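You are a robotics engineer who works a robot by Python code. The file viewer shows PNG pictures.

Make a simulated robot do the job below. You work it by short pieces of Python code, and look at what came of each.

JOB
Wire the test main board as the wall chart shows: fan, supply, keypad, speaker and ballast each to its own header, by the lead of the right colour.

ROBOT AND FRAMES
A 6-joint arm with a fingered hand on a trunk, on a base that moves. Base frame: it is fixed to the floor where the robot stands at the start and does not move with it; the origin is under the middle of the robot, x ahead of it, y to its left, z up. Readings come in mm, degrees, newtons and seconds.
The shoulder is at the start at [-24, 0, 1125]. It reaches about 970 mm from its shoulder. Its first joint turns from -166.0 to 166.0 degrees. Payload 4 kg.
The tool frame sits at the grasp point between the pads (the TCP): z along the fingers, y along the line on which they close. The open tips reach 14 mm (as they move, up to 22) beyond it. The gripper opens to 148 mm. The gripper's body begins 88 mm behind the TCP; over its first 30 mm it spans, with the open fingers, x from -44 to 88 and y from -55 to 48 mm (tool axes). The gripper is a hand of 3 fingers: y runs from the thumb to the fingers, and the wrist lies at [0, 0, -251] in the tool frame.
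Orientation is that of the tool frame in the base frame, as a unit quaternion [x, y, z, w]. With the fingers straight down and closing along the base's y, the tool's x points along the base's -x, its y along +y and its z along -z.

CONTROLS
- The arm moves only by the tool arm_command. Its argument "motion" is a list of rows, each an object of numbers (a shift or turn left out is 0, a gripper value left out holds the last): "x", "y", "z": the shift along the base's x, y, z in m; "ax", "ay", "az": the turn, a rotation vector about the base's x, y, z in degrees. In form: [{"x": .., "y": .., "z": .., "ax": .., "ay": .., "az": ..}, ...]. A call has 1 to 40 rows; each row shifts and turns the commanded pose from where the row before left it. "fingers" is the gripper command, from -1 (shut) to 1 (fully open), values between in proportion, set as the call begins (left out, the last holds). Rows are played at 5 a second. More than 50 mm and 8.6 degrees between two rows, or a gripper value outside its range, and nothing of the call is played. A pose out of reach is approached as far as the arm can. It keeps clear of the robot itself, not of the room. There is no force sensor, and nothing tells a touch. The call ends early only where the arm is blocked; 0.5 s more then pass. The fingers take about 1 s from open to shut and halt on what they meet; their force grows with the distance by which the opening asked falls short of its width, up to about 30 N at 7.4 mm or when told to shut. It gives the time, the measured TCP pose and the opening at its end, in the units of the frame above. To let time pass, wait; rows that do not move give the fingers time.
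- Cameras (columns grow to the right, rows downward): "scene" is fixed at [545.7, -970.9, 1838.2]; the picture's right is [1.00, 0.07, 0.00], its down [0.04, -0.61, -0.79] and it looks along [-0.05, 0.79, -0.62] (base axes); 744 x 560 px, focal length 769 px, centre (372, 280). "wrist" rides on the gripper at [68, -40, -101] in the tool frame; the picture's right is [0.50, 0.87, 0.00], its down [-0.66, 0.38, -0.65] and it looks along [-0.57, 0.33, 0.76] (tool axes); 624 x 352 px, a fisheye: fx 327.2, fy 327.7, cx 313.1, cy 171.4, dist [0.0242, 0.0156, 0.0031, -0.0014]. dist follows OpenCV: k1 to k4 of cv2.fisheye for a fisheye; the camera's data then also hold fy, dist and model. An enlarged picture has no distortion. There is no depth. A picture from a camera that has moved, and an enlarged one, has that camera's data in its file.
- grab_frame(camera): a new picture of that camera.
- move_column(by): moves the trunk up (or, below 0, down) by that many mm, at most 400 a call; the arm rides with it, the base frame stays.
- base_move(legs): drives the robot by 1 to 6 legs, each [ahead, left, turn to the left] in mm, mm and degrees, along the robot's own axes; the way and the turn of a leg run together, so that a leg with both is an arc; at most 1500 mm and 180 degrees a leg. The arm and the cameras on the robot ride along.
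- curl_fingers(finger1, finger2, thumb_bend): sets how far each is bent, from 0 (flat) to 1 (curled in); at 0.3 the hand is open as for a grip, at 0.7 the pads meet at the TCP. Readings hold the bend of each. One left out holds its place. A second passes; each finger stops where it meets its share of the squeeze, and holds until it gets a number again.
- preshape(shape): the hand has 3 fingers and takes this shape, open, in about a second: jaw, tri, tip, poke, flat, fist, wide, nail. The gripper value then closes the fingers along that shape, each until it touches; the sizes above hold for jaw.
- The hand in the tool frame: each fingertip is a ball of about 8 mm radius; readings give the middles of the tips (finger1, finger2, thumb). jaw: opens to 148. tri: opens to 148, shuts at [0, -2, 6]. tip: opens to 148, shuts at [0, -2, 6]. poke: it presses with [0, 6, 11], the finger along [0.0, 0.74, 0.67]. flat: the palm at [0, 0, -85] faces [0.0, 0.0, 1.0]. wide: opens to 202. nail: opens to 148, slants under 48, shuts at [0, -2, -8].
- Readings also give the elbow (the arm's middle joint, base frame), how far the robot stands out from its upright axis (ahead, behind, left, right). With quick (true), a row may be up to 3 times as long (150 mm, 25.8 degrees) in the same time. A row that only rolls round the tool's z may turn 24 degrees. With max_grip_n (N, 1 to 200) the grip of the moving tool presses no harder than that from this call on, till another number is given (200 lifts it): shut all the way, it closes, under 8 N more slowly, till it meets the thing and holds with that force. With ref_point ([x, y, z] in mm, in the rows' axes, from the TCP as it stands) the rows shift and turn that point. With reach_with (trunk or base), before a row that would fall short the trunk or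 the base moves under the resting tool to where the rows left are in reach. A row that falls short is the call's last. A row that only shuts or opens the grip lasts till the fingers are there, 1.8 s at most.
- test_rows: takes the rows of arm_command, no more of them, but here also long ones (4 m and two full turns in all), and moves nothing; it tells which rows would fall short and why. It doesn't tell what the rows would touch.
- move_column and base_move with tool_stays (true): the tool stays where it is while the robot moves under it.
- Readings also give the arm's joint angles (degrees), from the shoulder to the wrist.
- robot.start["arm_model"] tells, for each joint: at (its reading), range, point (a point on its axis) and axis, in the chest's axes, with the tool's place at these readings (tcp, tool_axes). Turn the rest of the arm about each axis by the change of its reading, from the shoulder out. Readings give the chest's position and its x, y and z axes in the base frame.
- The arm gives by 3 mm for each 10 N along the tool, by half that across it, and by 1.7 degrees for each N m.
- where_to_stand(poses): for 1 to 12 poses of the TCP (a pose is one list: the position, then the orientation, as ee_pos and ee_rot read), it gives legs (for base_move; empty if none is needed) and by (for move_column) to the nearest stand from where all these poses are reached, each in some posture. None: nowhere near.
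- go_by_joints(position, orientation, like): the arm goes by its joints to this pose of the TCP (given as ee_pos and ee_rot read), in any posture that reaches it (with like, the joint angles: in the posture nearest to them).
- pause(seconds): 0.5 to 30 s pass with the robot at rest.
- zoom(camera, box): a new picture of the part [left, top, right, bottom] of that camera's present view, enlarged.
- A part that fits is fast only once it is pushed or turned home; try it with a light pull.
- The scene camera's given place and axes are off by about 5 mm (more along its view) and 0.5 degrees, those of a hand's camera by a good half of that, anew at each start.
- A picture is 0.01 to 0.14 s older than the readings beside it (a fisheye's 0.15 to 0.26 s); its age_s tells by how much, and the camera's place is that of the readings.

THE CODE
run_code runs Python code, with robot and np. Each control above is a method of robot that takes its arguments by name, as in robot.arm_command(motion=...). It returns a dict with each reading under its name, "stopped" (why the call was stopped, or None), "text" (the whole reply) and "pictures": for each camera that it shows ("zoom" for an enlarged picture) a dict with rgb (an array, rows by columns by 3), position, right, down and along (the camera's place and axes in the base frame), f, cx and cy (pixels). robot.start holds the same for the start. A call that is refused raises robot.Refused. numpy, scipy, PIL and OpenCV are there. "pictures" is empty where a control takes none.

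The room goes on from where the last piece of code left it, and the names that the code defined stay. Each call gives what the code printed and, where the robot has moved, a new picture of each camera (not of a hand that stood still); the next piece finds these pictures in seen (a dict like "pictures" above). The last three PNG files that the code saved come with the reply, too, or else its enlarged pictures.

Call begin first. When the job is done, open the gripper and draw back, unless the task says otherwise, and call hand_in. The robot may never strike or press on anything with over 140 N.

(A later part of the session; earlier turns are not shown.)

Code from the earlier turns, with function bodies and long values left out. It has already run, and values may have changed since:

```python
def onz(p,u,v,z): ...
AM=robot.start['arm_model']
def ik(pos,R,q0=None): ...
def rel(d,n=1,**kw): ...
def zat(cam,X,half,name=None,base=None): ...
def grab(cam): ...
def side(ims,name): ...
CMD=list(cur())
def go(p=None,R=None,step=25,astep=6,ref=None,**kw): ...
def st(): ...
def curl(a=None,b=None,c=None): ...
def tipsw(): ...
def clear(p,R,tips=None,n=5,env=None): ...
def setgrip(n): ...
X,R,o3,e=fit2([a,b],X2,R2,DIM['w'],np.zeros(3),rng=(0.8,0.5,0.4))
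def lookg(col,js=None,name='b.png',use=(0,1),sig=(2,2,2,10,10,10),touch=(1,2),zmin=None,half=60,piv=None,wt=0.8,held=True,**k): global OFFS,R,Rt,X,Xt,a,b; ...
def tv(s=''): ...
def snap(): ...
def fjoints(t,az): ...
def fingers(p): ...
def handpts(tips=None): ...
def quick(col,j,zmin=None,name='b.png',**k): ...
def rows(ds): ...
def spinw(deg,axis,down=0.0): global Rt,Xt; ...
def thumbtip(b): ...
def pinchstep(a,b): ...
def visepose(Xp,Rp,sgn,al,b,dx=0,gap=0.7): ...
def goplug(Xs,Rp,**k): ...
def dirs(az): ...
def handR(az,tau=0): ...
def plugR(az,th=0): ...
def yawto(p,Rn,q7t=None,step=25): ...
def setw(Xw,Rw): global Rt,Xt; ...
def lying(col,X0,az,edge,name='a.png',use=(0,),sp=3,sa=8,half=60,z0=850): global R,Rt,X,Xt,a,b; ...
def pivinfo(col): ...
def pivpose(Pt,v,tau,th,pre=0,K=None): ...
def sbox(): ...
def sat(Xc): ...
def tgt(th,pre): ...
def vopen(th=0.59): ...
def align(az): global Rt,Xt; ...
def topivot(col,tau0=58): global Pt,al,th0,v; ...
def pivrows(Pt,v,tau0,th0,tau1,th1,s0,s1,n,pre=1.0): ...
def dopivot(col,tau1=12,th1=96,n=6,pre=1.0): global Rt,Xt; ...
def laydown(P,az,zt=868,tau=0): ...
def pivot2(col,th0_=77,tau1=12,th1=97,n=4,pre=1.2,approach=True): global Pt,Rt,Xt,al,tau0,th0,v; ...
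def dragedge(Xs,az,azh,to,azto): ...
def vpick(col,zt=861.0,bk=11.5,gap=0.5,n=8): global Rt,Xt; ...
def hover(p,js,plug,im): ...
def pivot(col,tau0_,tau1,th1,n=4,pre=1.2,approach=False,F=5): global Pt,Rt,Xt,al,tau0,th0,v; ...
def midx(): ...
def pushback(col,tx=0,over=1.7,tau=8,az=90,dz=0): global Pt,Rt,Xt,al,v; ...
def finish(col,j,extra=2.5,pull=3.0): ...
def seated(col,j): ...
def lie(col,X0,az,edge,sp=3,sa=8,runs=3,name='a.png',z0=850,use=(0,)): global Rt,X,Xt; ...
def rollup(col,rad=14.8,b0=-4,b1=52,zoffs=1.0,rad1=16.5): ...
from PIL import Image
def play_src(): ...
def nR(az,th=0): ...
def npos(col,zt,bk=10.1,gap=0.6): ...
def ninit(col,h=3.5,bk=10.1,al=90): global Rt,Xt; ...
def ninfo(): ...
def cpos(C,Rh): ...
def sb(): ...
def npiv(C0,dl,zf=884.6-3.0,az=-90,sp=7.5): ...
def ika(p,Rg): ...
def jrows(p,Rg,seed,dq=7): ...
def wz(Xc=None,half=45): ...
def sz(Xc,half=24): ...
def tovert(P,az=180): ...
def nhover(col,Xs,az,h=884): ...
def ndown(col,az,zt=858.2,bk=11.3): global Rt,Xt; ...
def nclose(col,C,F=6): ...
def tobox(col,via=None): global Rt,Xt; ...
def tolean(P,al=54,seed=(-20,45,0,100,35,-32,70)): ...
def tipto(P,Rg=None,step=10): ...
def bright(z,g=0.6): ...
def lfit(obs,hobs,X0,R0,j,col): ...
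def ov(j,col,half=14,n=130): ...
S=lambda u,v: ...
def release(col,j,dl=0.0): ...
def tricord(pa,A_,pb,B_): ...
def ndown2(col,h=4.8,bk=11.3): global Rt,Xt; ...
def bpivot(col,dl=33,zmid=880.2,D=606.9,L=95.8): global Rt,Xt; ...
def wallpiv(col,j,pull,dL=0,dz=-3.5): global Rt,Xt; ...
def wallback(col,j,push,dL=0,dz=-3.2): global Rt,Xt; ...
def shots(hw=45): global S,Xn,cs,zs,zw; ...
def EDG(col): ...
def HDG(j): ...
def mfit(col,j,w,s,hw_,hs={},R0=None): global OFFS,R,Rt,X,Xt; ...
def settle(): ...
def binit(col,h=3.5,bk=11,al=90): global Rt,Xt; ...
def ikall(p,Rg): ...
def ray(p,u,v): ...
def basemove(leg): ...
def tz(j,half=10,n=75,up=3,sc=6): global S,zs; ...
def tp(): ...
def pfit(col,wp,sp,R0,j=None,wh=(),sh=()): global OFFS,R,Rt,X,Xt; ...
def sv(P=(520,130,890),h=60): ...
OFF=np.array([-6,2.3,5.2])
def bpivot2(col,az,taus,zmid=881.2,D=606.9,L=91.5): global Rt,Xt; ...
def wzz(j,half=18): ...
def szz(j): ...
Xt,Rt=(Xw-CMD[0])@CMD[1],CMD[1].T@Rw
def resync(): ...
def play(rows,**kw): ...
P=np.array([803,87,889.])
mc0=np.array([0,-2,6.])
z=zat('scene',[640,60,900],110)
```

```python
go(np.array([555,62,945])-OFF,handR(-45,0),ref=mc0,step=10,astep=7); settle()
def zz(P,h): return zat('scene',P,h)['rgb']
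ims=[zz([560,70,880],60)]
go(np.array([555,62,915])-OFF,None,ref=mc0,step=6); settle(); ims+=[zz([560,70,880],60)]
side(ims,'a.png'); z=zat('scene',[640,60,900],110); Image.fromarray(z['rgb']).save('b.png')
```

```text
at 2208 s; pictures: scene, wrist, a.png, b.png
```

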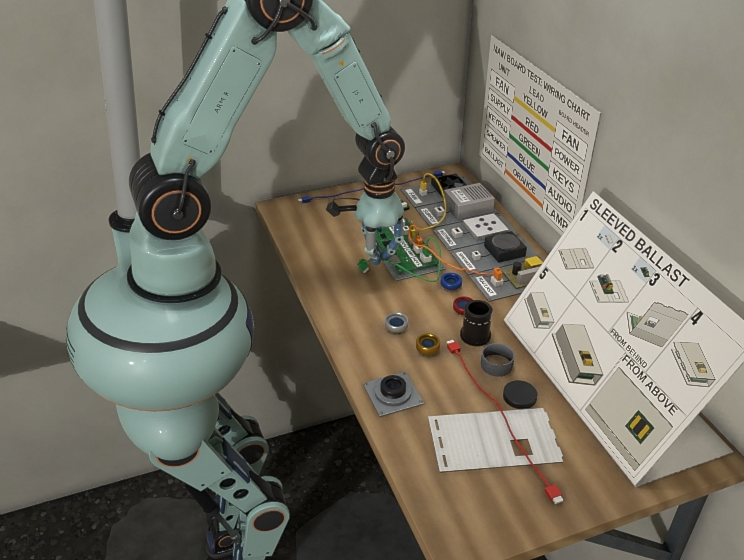

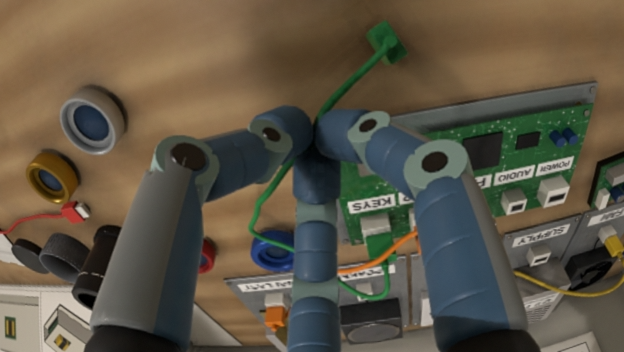

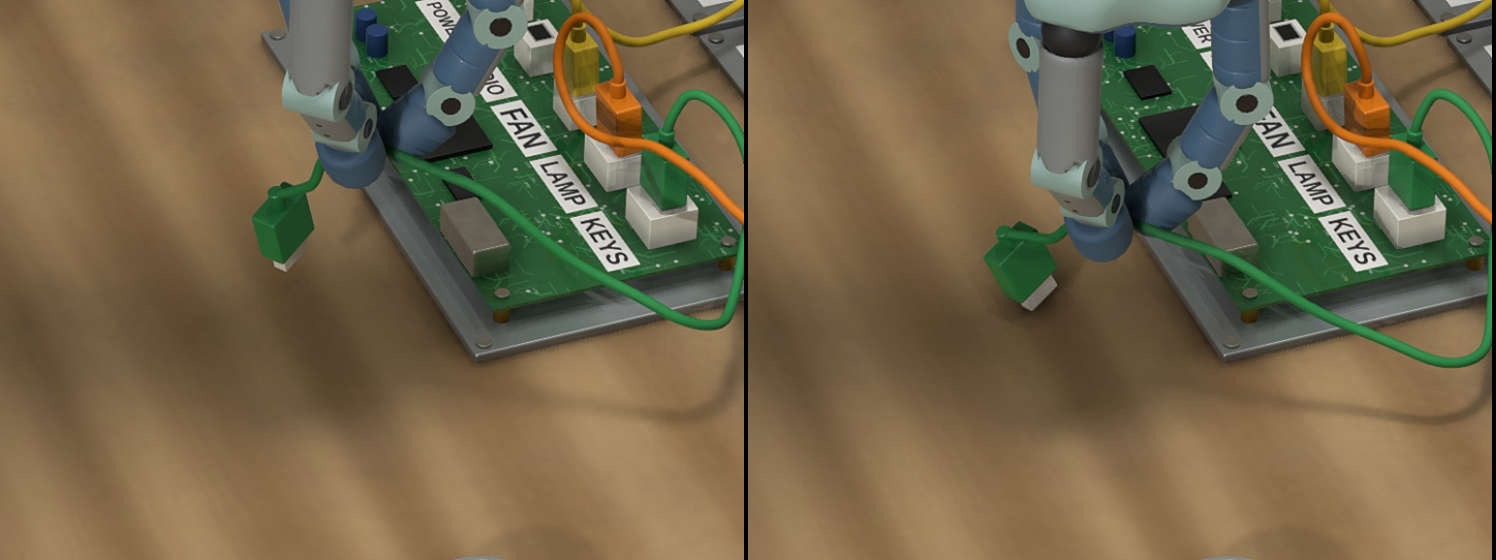

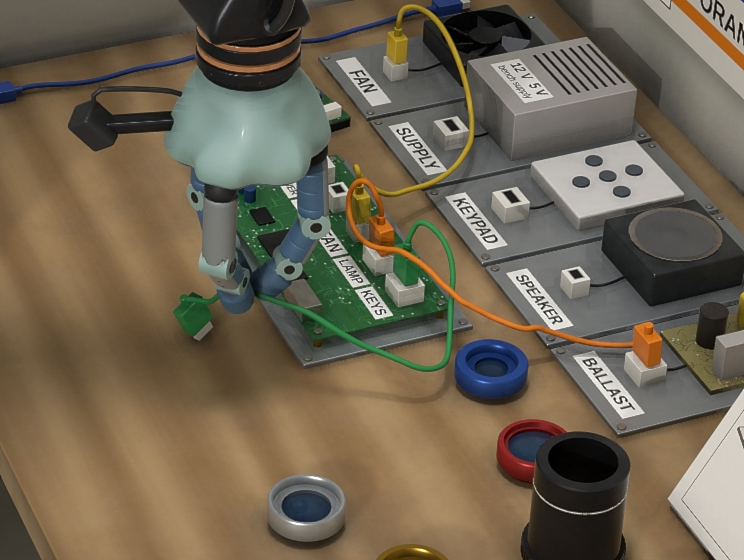

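```python
ims=[]
for P in ([545,72,932],[553,62,922],[563,50,914]):
    go(np.array(P)-OFF,None,ref=mc0,step=4); settle(); ims+=[zz([555,70,880],50)[:,100:660]]
side(ims,'a.png')
```

```text
at 2214 s; pictures: scene, wrist, a.png
```

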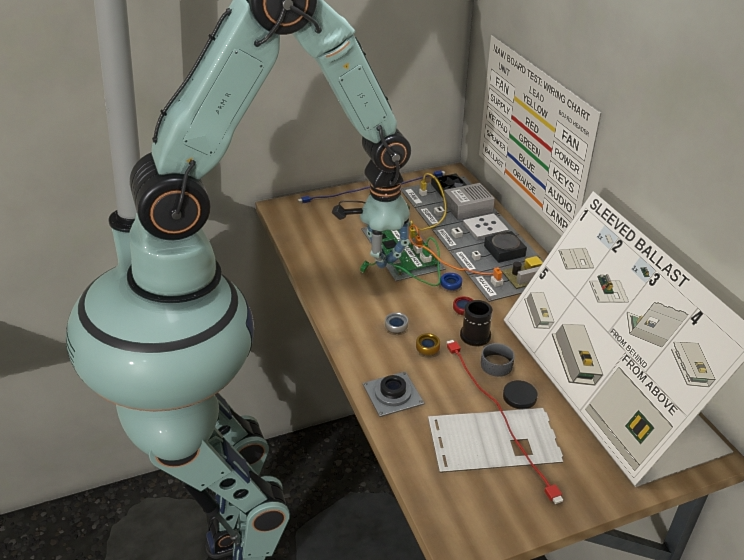

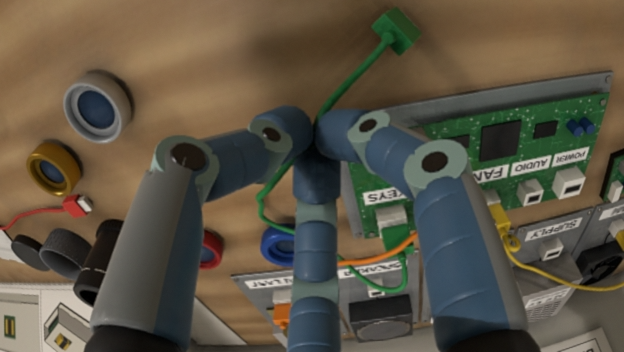

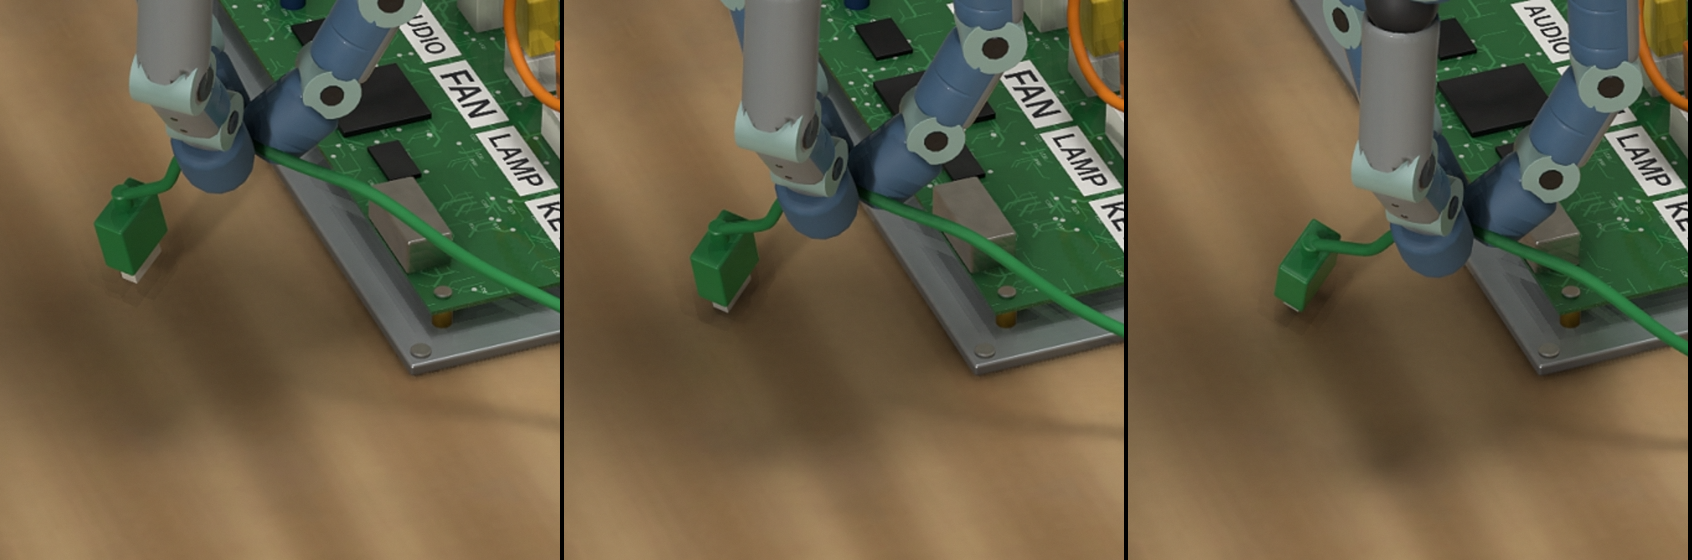

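```python
ims=[]
for P in ([567,45,895],[568,42,875],[570,38,863]):
    go(np.array(P)-OFF,None,ref=mc0,step=4)
settle(); ims+=[zz([555,70,870],50)[:,100:660]]
curl(0.66,0.66,0.58); rel([0,0,25],3); rel([0,0,60],4); settle(); ims+=[zz([555,70,870],50)[:,100:660]]
side(ims,'a.png'); z=zat('scene',[620,60,880],110); Image.fromarray(z['rgb']).save('b.png')
```

```text
at 2223 s; pictures: scene, wrist, a.png, b.png
```

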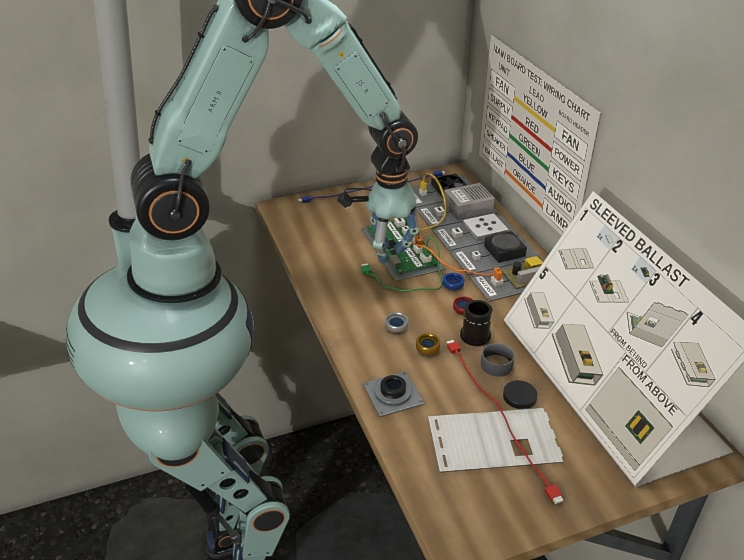

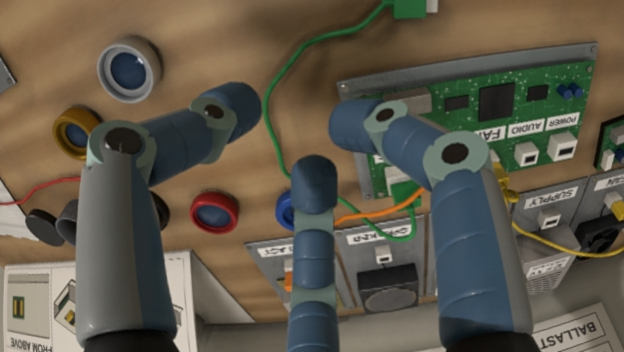

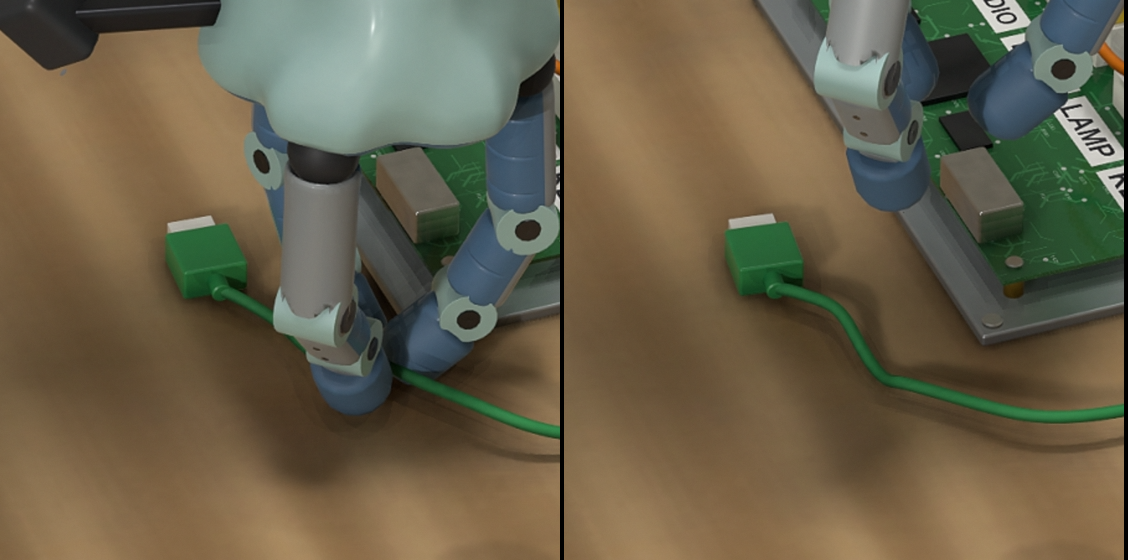

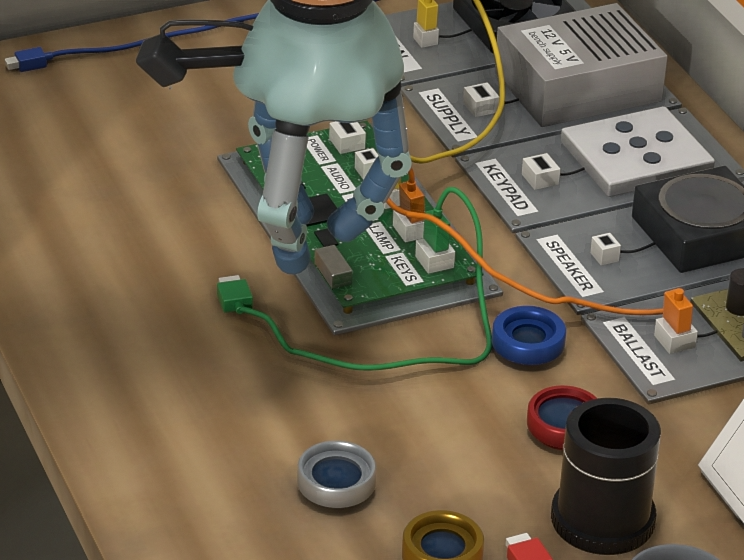

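```python
print(AM['range'])
s=grab('scene'); z=zat('scene',[620,60,880],110); P=onz(z,236,290,860); print(P, 'blue ring',onz(z,528,326,866))
go(CMD[0]+[0,20,20],handR(-100,0),step=20,astep=8); go(None,handR(-170,0),step=20,astep=8); go(np.array([540,100,950.]),handR(125,0),step=20,astep=8)
setgrip(6); curl(0.66,0.66,0.55); curl(0.70,0.70,0.55)
X0=P[:2]+[0,10]; nhover('green',np.r_[X0,855],108,h=888); settle(); st()
X,az=lie('green',X0,92,False)
```

```text
[[-164.0, 164.0], [-84.0, 118.0], [0.0, 0.0], [2.0, 147.0], [-164.0, 164.0], [-115.0, 115.0], [-172.0, 172.0]]
[546.2 104.4 860. ] blue ring [697.9  -0.5 866. ]
t 2233.7 p [536.7 101.5 893. ] -cmd [-3.4  3.8  4.2] [-0.2  0.1  0.8] q [-8.4, 24.4, 0.0, 130.9, -3.1, 19.2, 172.1] tips [[7.2, 3.8, 5.9], [-8.5, 3.5, 6.4], [-0.7, -36.0, 5.0]] [0.7, 0.69, 0.55]
gfit [(257.5, 0.0, 0.0), (253.0, 0.6, 1.7), (252.9, 0.6, 1.7)] (489.4, 492.4, array([110.9]))
plug [547.5 116.4 853.9] nose [0.136, 0.991, 0.009] wid [0.991, -0.136, -0.012] offs [0. 0. 0.]
alpha 91.7 nx -63.3 tips in plug [[-10.3, -34.0, -24.5], [-17.1, -33.3, -10.4], [21.7, -35.0, 0.4]]
az 82.2 X [547.9 115.9 855.1] in tool [-10.1 -16.5  38.5] tool-cmd [-4.6  3.5  4.9]
at 2234 s; pictures: scene, wrist, a.png
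```

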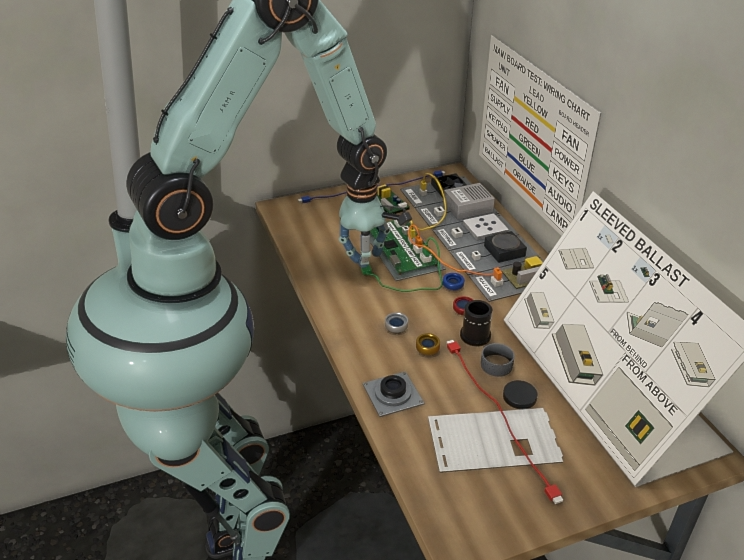

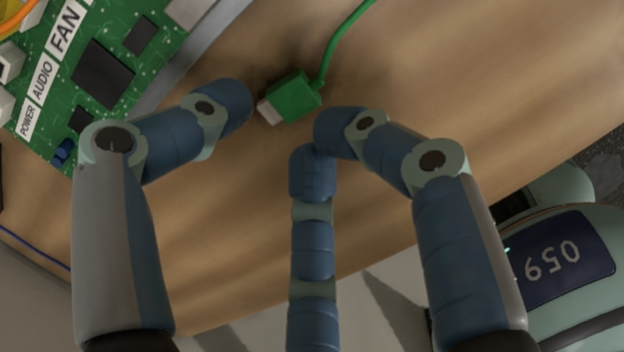

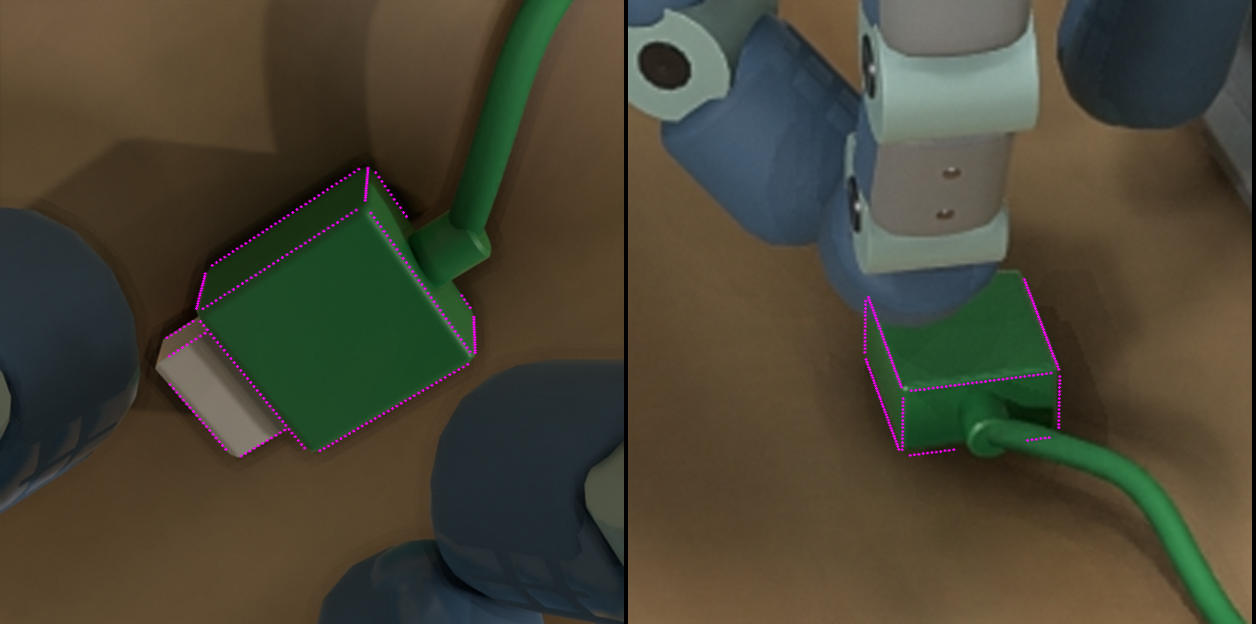

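```python
Xw=CMD[0]+CMD[1]@Xt; Rw=CMD[1]@Rt; Rp=nR(az,0)
F1=Xw-17.5*Rp[:,2]-4.6*Rp[:,1]-(9.6+8.5+2)*Rp[:,0]; Rg=handR(110,0); f1=np.array([7.4,4.0,6.]); print(F1+OFF,clear(F1+OFF-Rg@f1,Rg,n=3))
curl(None,None,0.53); go(F1+[0,0,14],Rg,ref=f1,step=6); go(F1,Rg,ref=f1,step=4); settle(); Pc=Xw+OFF-10*Rp[:,2]; ims=[wz(Pc)]
for k in range(2): rel(-Rg[:,1]*5.5,3); settle(); ims+=[wz(Pc)]
side(ims,'b.png'); st()
```

```text
[524.4 100.1 860.1] [('f2.0', 'table', 1.2), ('f1.0', 'table', 1.7), ('f3.0', 'table', 2.6)]
t 2240.5 p [537.7 114.5 864.9] -cmd [-4.3  4.6  4. ] [-0.2  0.1  0.5] q [-10.1, 29.1, 0.0, 129.9, -4.6, 15.5, 173.6] tips [[7.2, 3.8, 5.9], [-7.4, 4.1, 6.4], [0.2, -39.2, 6.0]] [0.7, 0.7, 0.53]
at 2241 s; pictures: scene, wrist, b.png
```

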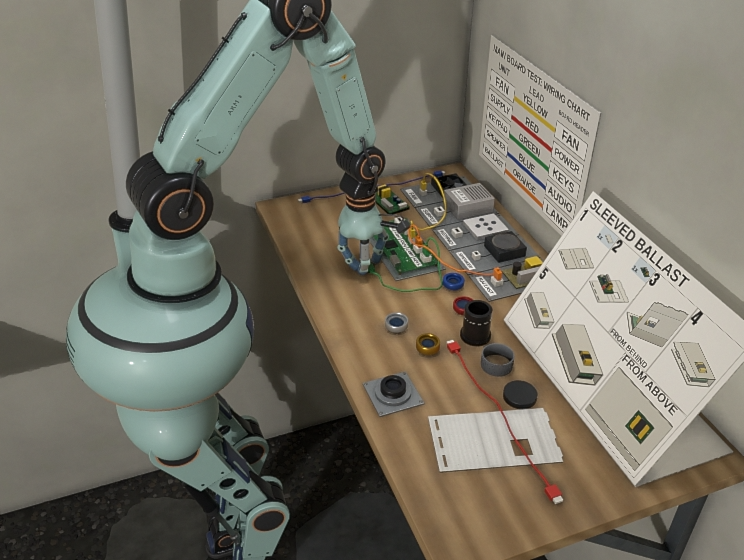

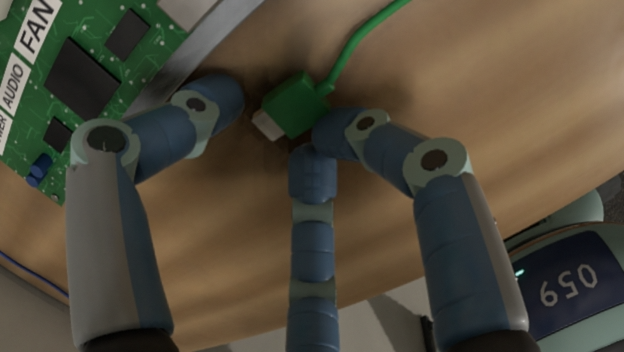

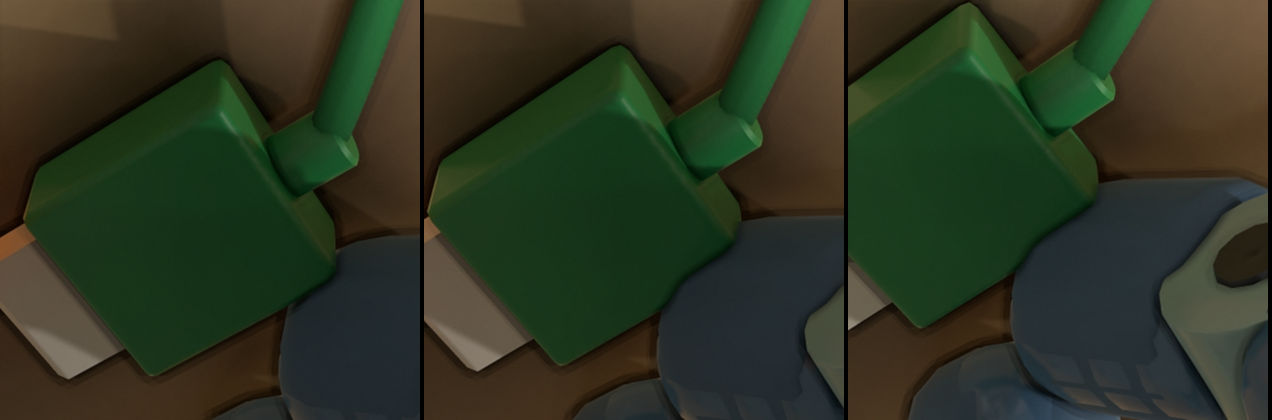

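```python
Pc=CMD[0]+OFF+CMD[1]@[0,-14,10]; ims=[]
for b in (0.57,0.60,0.62):
    r=curl(None,None,b); print(r['fingertips']); ims+=[wz(Pc)]
side(ims,'b.png')
```

```text
[[7.2, 3.8, 5.9], [-7.4, 4.1, 6.4], [0.1, -34.0, 6.4]]
[[7.0, 5.2, 7.5], [-7.4, 4.1, 6.4], [0.7, -25.4, 6.1]]
[[8.4, 5.0, 7.2], [-7.4, 4.1, 6.4], [-0.3, -24.5, 7.2]]
at 2244 s; pictures: scene, wrist, b.png
```

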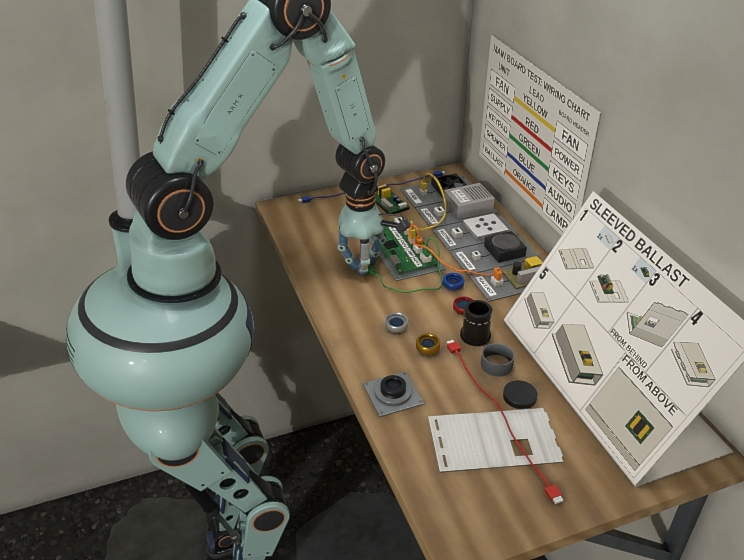

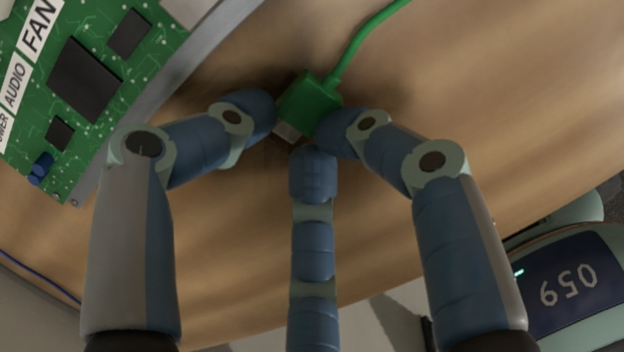

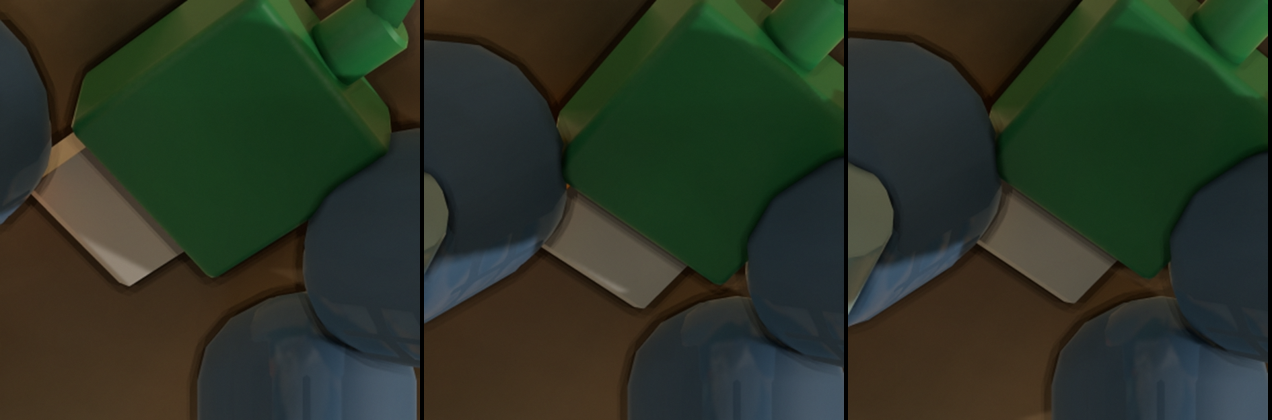

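```python
mm=np.array([8,-11,6.]); go(None,handR(132,0),ref=mm,step=4,astep=4); Pc=CMD[0]+OFF+CMD[1]@[8,-11,10]
curl(0.69,0.69,0.55); rel(CMD[1][:,1]*2.5); rel([0,0,26],3); curl(0.70,0.70,0.55); settle()
X,az=lie('green',Pc[:2]+10*dirs(120)[0][:2],120,False,sp=4,sa=10)
```

```text
gfit [(245.3, 0.0, 0.0), (244.0, 0.2, 0.5), (243.9, 0.4, 1.2)] (521.1, 528.9, array([88.6]))
plug [550.3 120.2 853.6] nose [-0.27, 0.955, -0.123] wid [0.962, 0.273, 0.004] offs [0. 0. 0.]
alpha 75.1 nx -62.3 tips in plug [[-18.7, -29.4, -21.4], [-26.8, -30.9, -8.1], [12.9, -32.1, 3.1]]
az 105.8 X [550.4 120.2 853.8] in tool [  0.2 -20.8  37.6] tool-cmd [-4.8  3.3  4.4]
at 2250 s; pictures: scene, wrist, a.png
```

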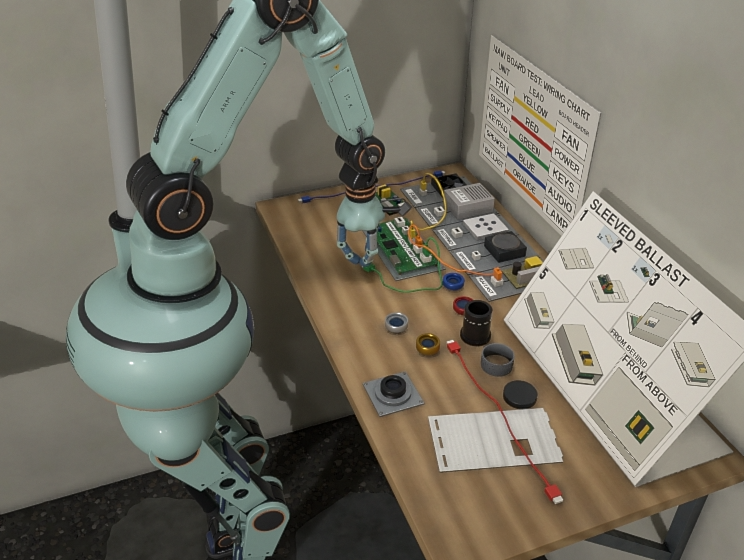

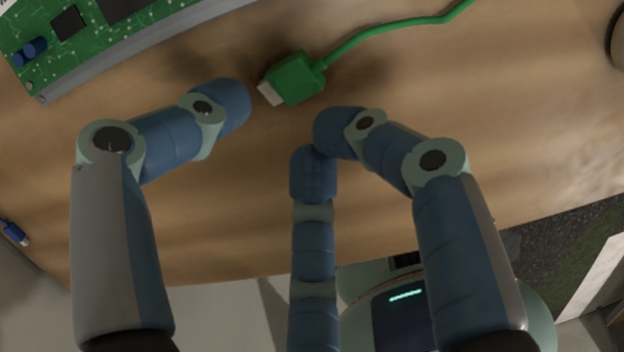

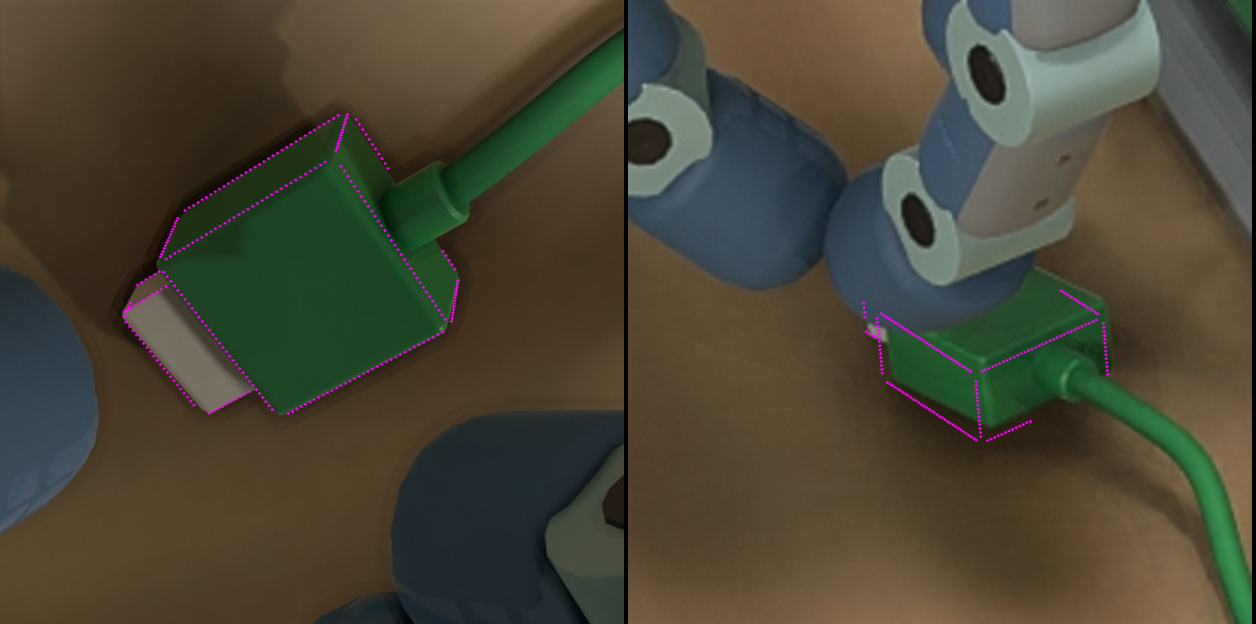

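```python
setw(X+[0,0,1.5],nR(106,10)); lookg('green',sig=(1.2,1.2,1.2,5,3,3),runs=3,held=False); print(np.degrees(np.arcsin(-R[2,2])),X-10.1*R[:,2])
for a_ in (108,111,114):
    for t_ in (0,10): print(a_,t_,ik(X-10*R[:,2]+[0,0,4]-handR(a_,t_)@[0,-15,6],handR(a_,t_)))
```

```text
gfit [(389.2, 0.0, 0.0), (387.7, 0.1, 0.4), (386.9, 0.1, 0.4)] (781.3, 776.7, array([92.1, 64.2]))
plug [550.4 120.1 853.8] nose [-0.298, 0.936, -0.186] wid [0.954, 0.296, -0.039] offs [ 0.5 -0.1  0.1]
alpha 66.3 nx -63.0 tips in plug [[-20.5, -27.0, -22.4], [-28.2, -29.1, -8.9], [11.7, -32.5, 0.8]]
10.699978237234502 [553.4 110.6 855.7]
108 0 (array([ -8.8,  28.9,   0. , 129.9,  -3.2,  15.6, 173.5]), False)
108 10 (array([-15.6,  29.4,   0. , 130.7, -40.2,  18. , 215.9]), False)
111 0 (array([ -8.7,  28.9,   0. , 129.9,  -3.2,  15.6, 170.3]), np.True_)
111 10 (array([-15.5,  29.3,   0. , 131.1, -41.8,  17.4, 214.3]), False)
114 0 (array([ -8.6,  28.9,   0. , 129.8,  -3.1,  15.6, 167.2]), np.True_)
114 10 (array([-15.3,  29.1,   0. , 131.5, -43.3,  16.7, 212.8]), False)
at 2250 s; pictures: b.png
```

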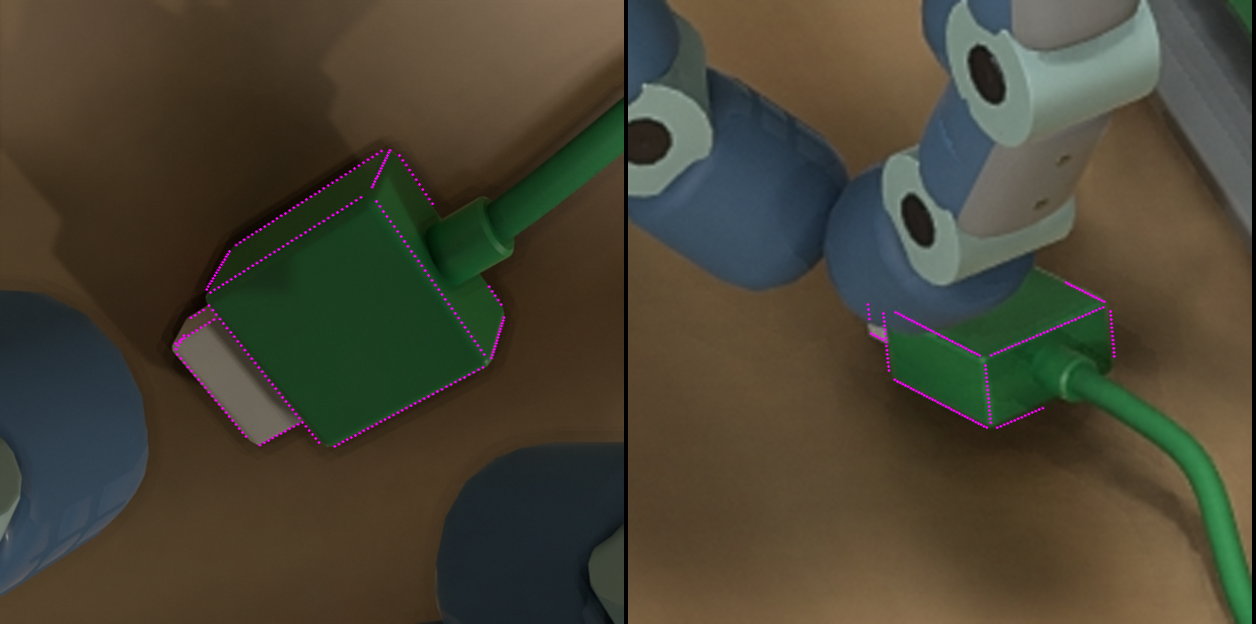

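```python
Xw=CMD[0]+CMD[1]@Xt; Rw=CMD[1]@Rt; Rg=handR(111.5,0); m=np.array([0,4.3-8.5-9.6-1.5,6])
C=Xw-11.6*Rw[:,2]-3*Rw[:,1]; C[2]=859.9-OFF[2]+0.6; print(C+OFF,clear(C+OFF-Rg@m,Rg,n=3))
go(C+[0,0,14],Rg,ref=m,step=6); curl(None,None,0.567); go(C,Rg,ref=m,step=4); settle(); Xt,Rt=(Xw-CMD[0])@CMD[1],CMD[1].T@Rw; print(tipsw()[:,2])
nclose('green',C); settle(); st()
lookg('green',sig=(1.5,1.5,1.5,6,5,5),runs=3); ninfo()
```

```text
[552.5 108.6 860.5] [('f3.0', 'table', 1.8), ('f2.0', 'table', 1.9), ('f1.0', 'table', 2.0)]
[859.9 859.8 860.7]
[[7.4, 4.0, 6.0], [-8.2, 5.1, 6.1], [-0.2, -29.7, 8.9]] [0.7, 0.7, 0.62] want thumb y -28.5
t 2256.3 p [539.8 105.4 867. ] -cmd [-5.4  4.4  5.7] [-0.  -0.8  0.9] q [-8.6, 28.6, 0.0, 130.2, -3.5, 14.8, 169.2] tips [[7.4, 4.0, 6.0], [-8.2, 5.1, 6.1], [-0.2, -29.7, 8.9]] [0.7, 0.7, 0.62]
gfit [(143.2, 0.0, 0.0), (143.1, 0.3, 2.2), (142.6, 0.3, 2.2)] (263.0, 243.2, array([64.4,  7.6]))
plug [548.9 120.5 855.3] nose [-0.338, 0.926, -0.169] wid [0.939, 0.32, -0.126] offs [ 0.2 -0.1 -0. ]
alpha 12.9 nx -80.3 tips in plug [[-17.5, -0.8, -19.8], [-19.5, -3.0, -4.5], [15.7, -4.1, -10.6]]
tips in plug (nominal) [[-18.2, -0.7, -20.0], [-19.1, -3.1, -5.0], [15.4, -6.5, -11.2]] alpha 80.5 x in tool [ 0.1 -1.   0.1]
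at 2256 s; pictures: scene, wrist, a.png, b.png
```

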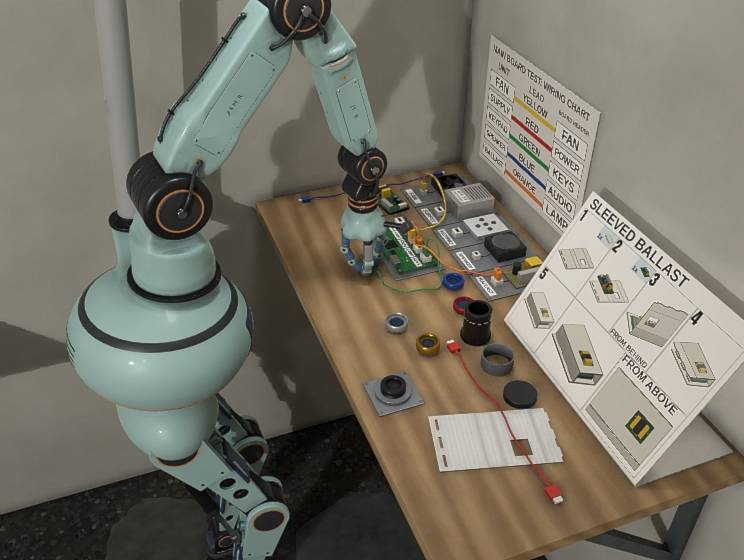

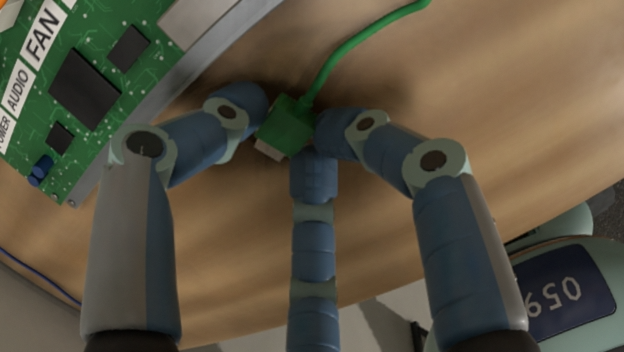

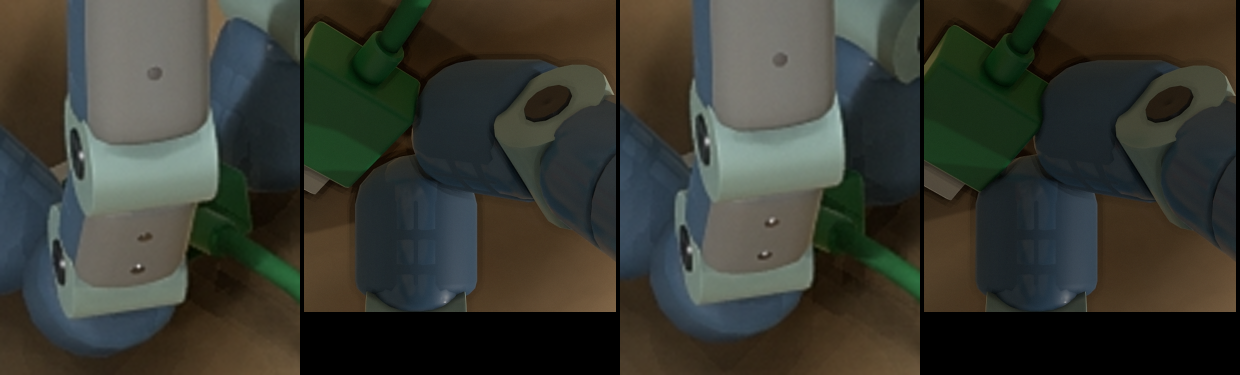

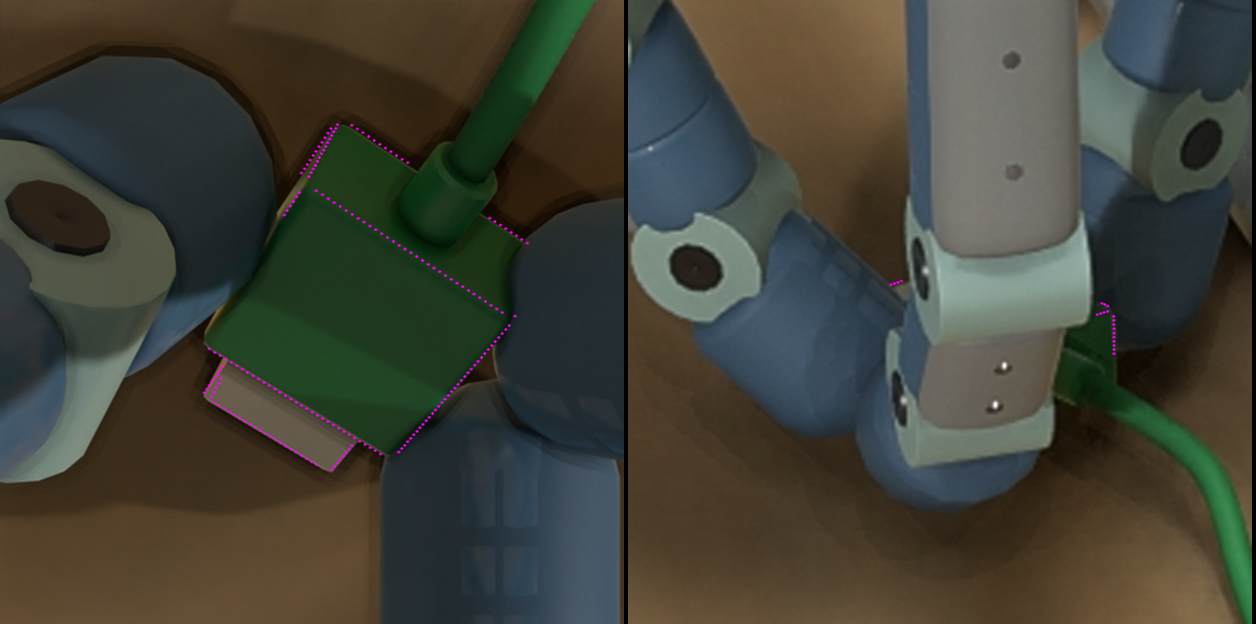

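```python
rel([0,0,8],2); rel([0,0,32],3); Cc=Xt-10.1*Rt[:,2]
go(None,handR(111,-12),ref=Cc,step=10,astep=5); go(np.array([607,92,905])-OFF,handR(98,-12),ref=Cc,step=12,astep=5); go(np.array([607,92,893])-OFF,None,ref=Cc,step=6); settle(); st()
lookg('green',sig=(1.2,1.5,2,4,4,4),runs=2); ninfo(); z=zat('scene',[640,60,880],110); Image.fromarray(z['rgb']).save('a.png')
```

```text
t 2262.1 p [594.6  87.2 902.9] -cmd [-5.4  2.5  4.7] [ 0.1 -0.2  1. ] q [1.6, 28.8, 0.0, 118.8, 24.0, 31.1, 148.0] tips [[7.4, 4.0, 6.0], [-8.2, 5.1, 6.1], [0.2, -28.8, 10.2]] [0.7, 0.7, 0.63]
gfit [(165.4, 0.0, 0.0), (165.2, 0.2, 0.3)] (330.5, 315.7, array([60.7, 10.9]))
plug [605.5 103.2 892.4] nose [-0.146, 0.989, -0.022] wid [0.978, 0.141, -0.151] offs [0.1 0.1 0.2]
alpha 2.1 nx -76.6 tips in plug [[-17.4, -0.3, -19.4], [-19.2, -3.6, -4.3], [15.3, -3.0, -11.2]]
tips in plug (nominal) [[-18.1, -0.1, -19.6], [-18.8, -3.6, -4.9], [14.7, -6.6, -11.9]] alpha 76.6 x in tool [ 0.  -1.   0.1]
at 2262 s; pictures: scene, wrist, b.png, a.png
```

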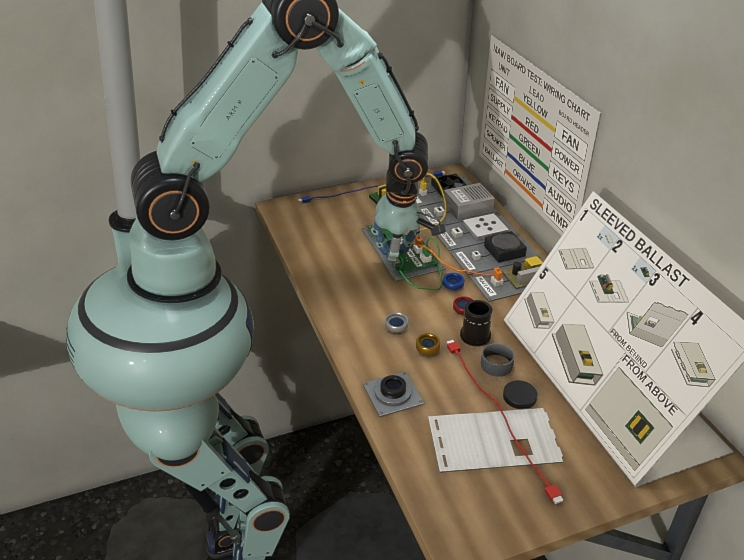

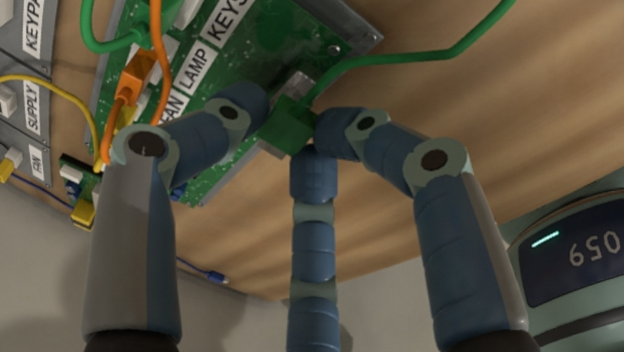

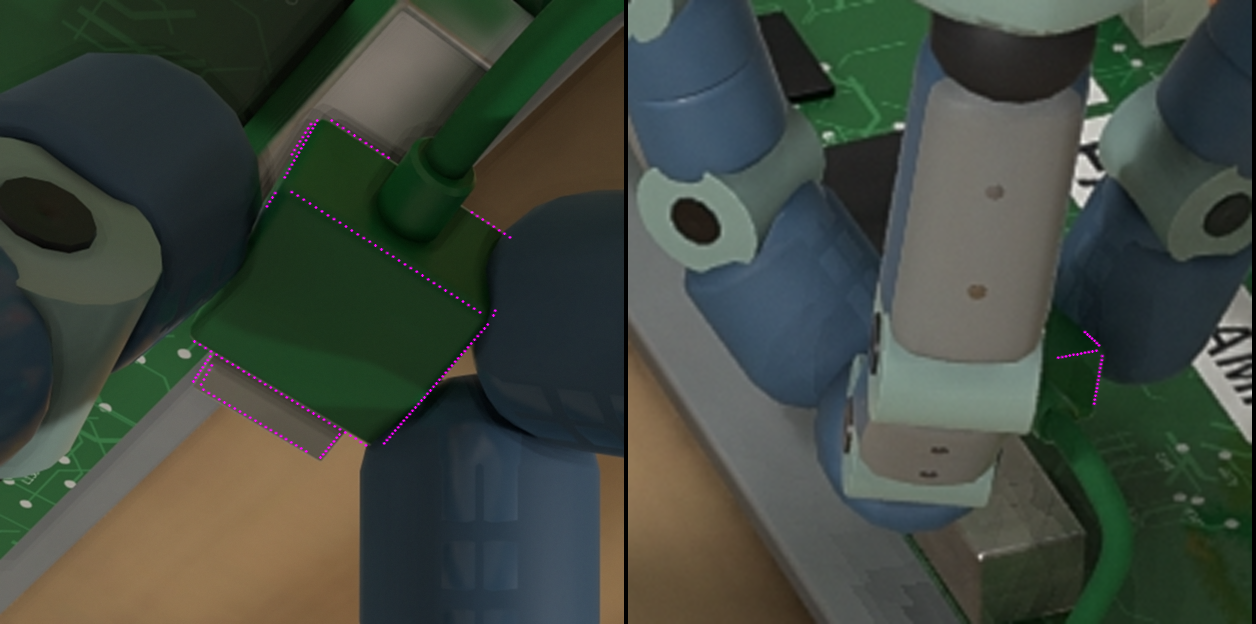

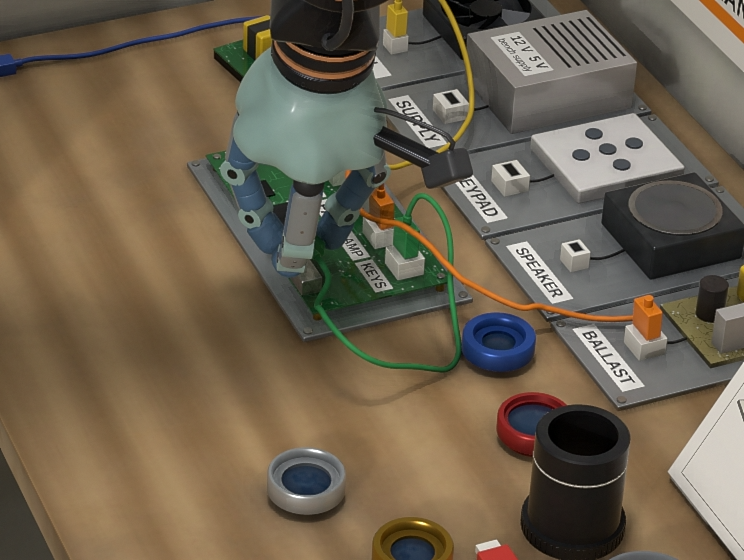

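```python
bpivot2('green',98,(14,24,34),zmid=880.7,L=92)
```

```text
[611.7  86.4 889.3] dz 4.9681200596747885
gfit [(209.2, 0.0, 0.0), (208.1, 0.2, 0.2)] (420.9, 418.8, array([66.6, 17.7]))
plug [605.8 103.9 879.3] nose [-0.176, 0.984, -0.004] wid [0.984, 0.176, -0.006] offs [-0.2 -0.4 -0.6]
alpha -2.4 nx -55.6 tips in plug [[-18.0, 4.4, -18.7], [-18.0, -4.1, -6.4], [15.2, 2.6, -10.9]]
tips in plug (nominal) [[-18.5, 3.8, -18.6], [-18.3, -4.8, -6.1], [15.1, -0.6, -12.8]] alpha 55.7 x in tool [-0. -1.  0.]
t 2267.5 p [596.2  85.7 884.1] -cmd [-4.1  4.3  3.4] [ 0.3 -0.6  0.8] q [12.8, 38.3, 0.0, 113.2, 47.0, 47.7, 117.8] tips [[8.0, 4.3, 6.4], [-6.9, 4.4, 6.4], [0.2, -28.8, 10.2]] [0.69, 0.7, 0.63]
at 2268 s; pictures: scene, wrist, a.png, b.png
```

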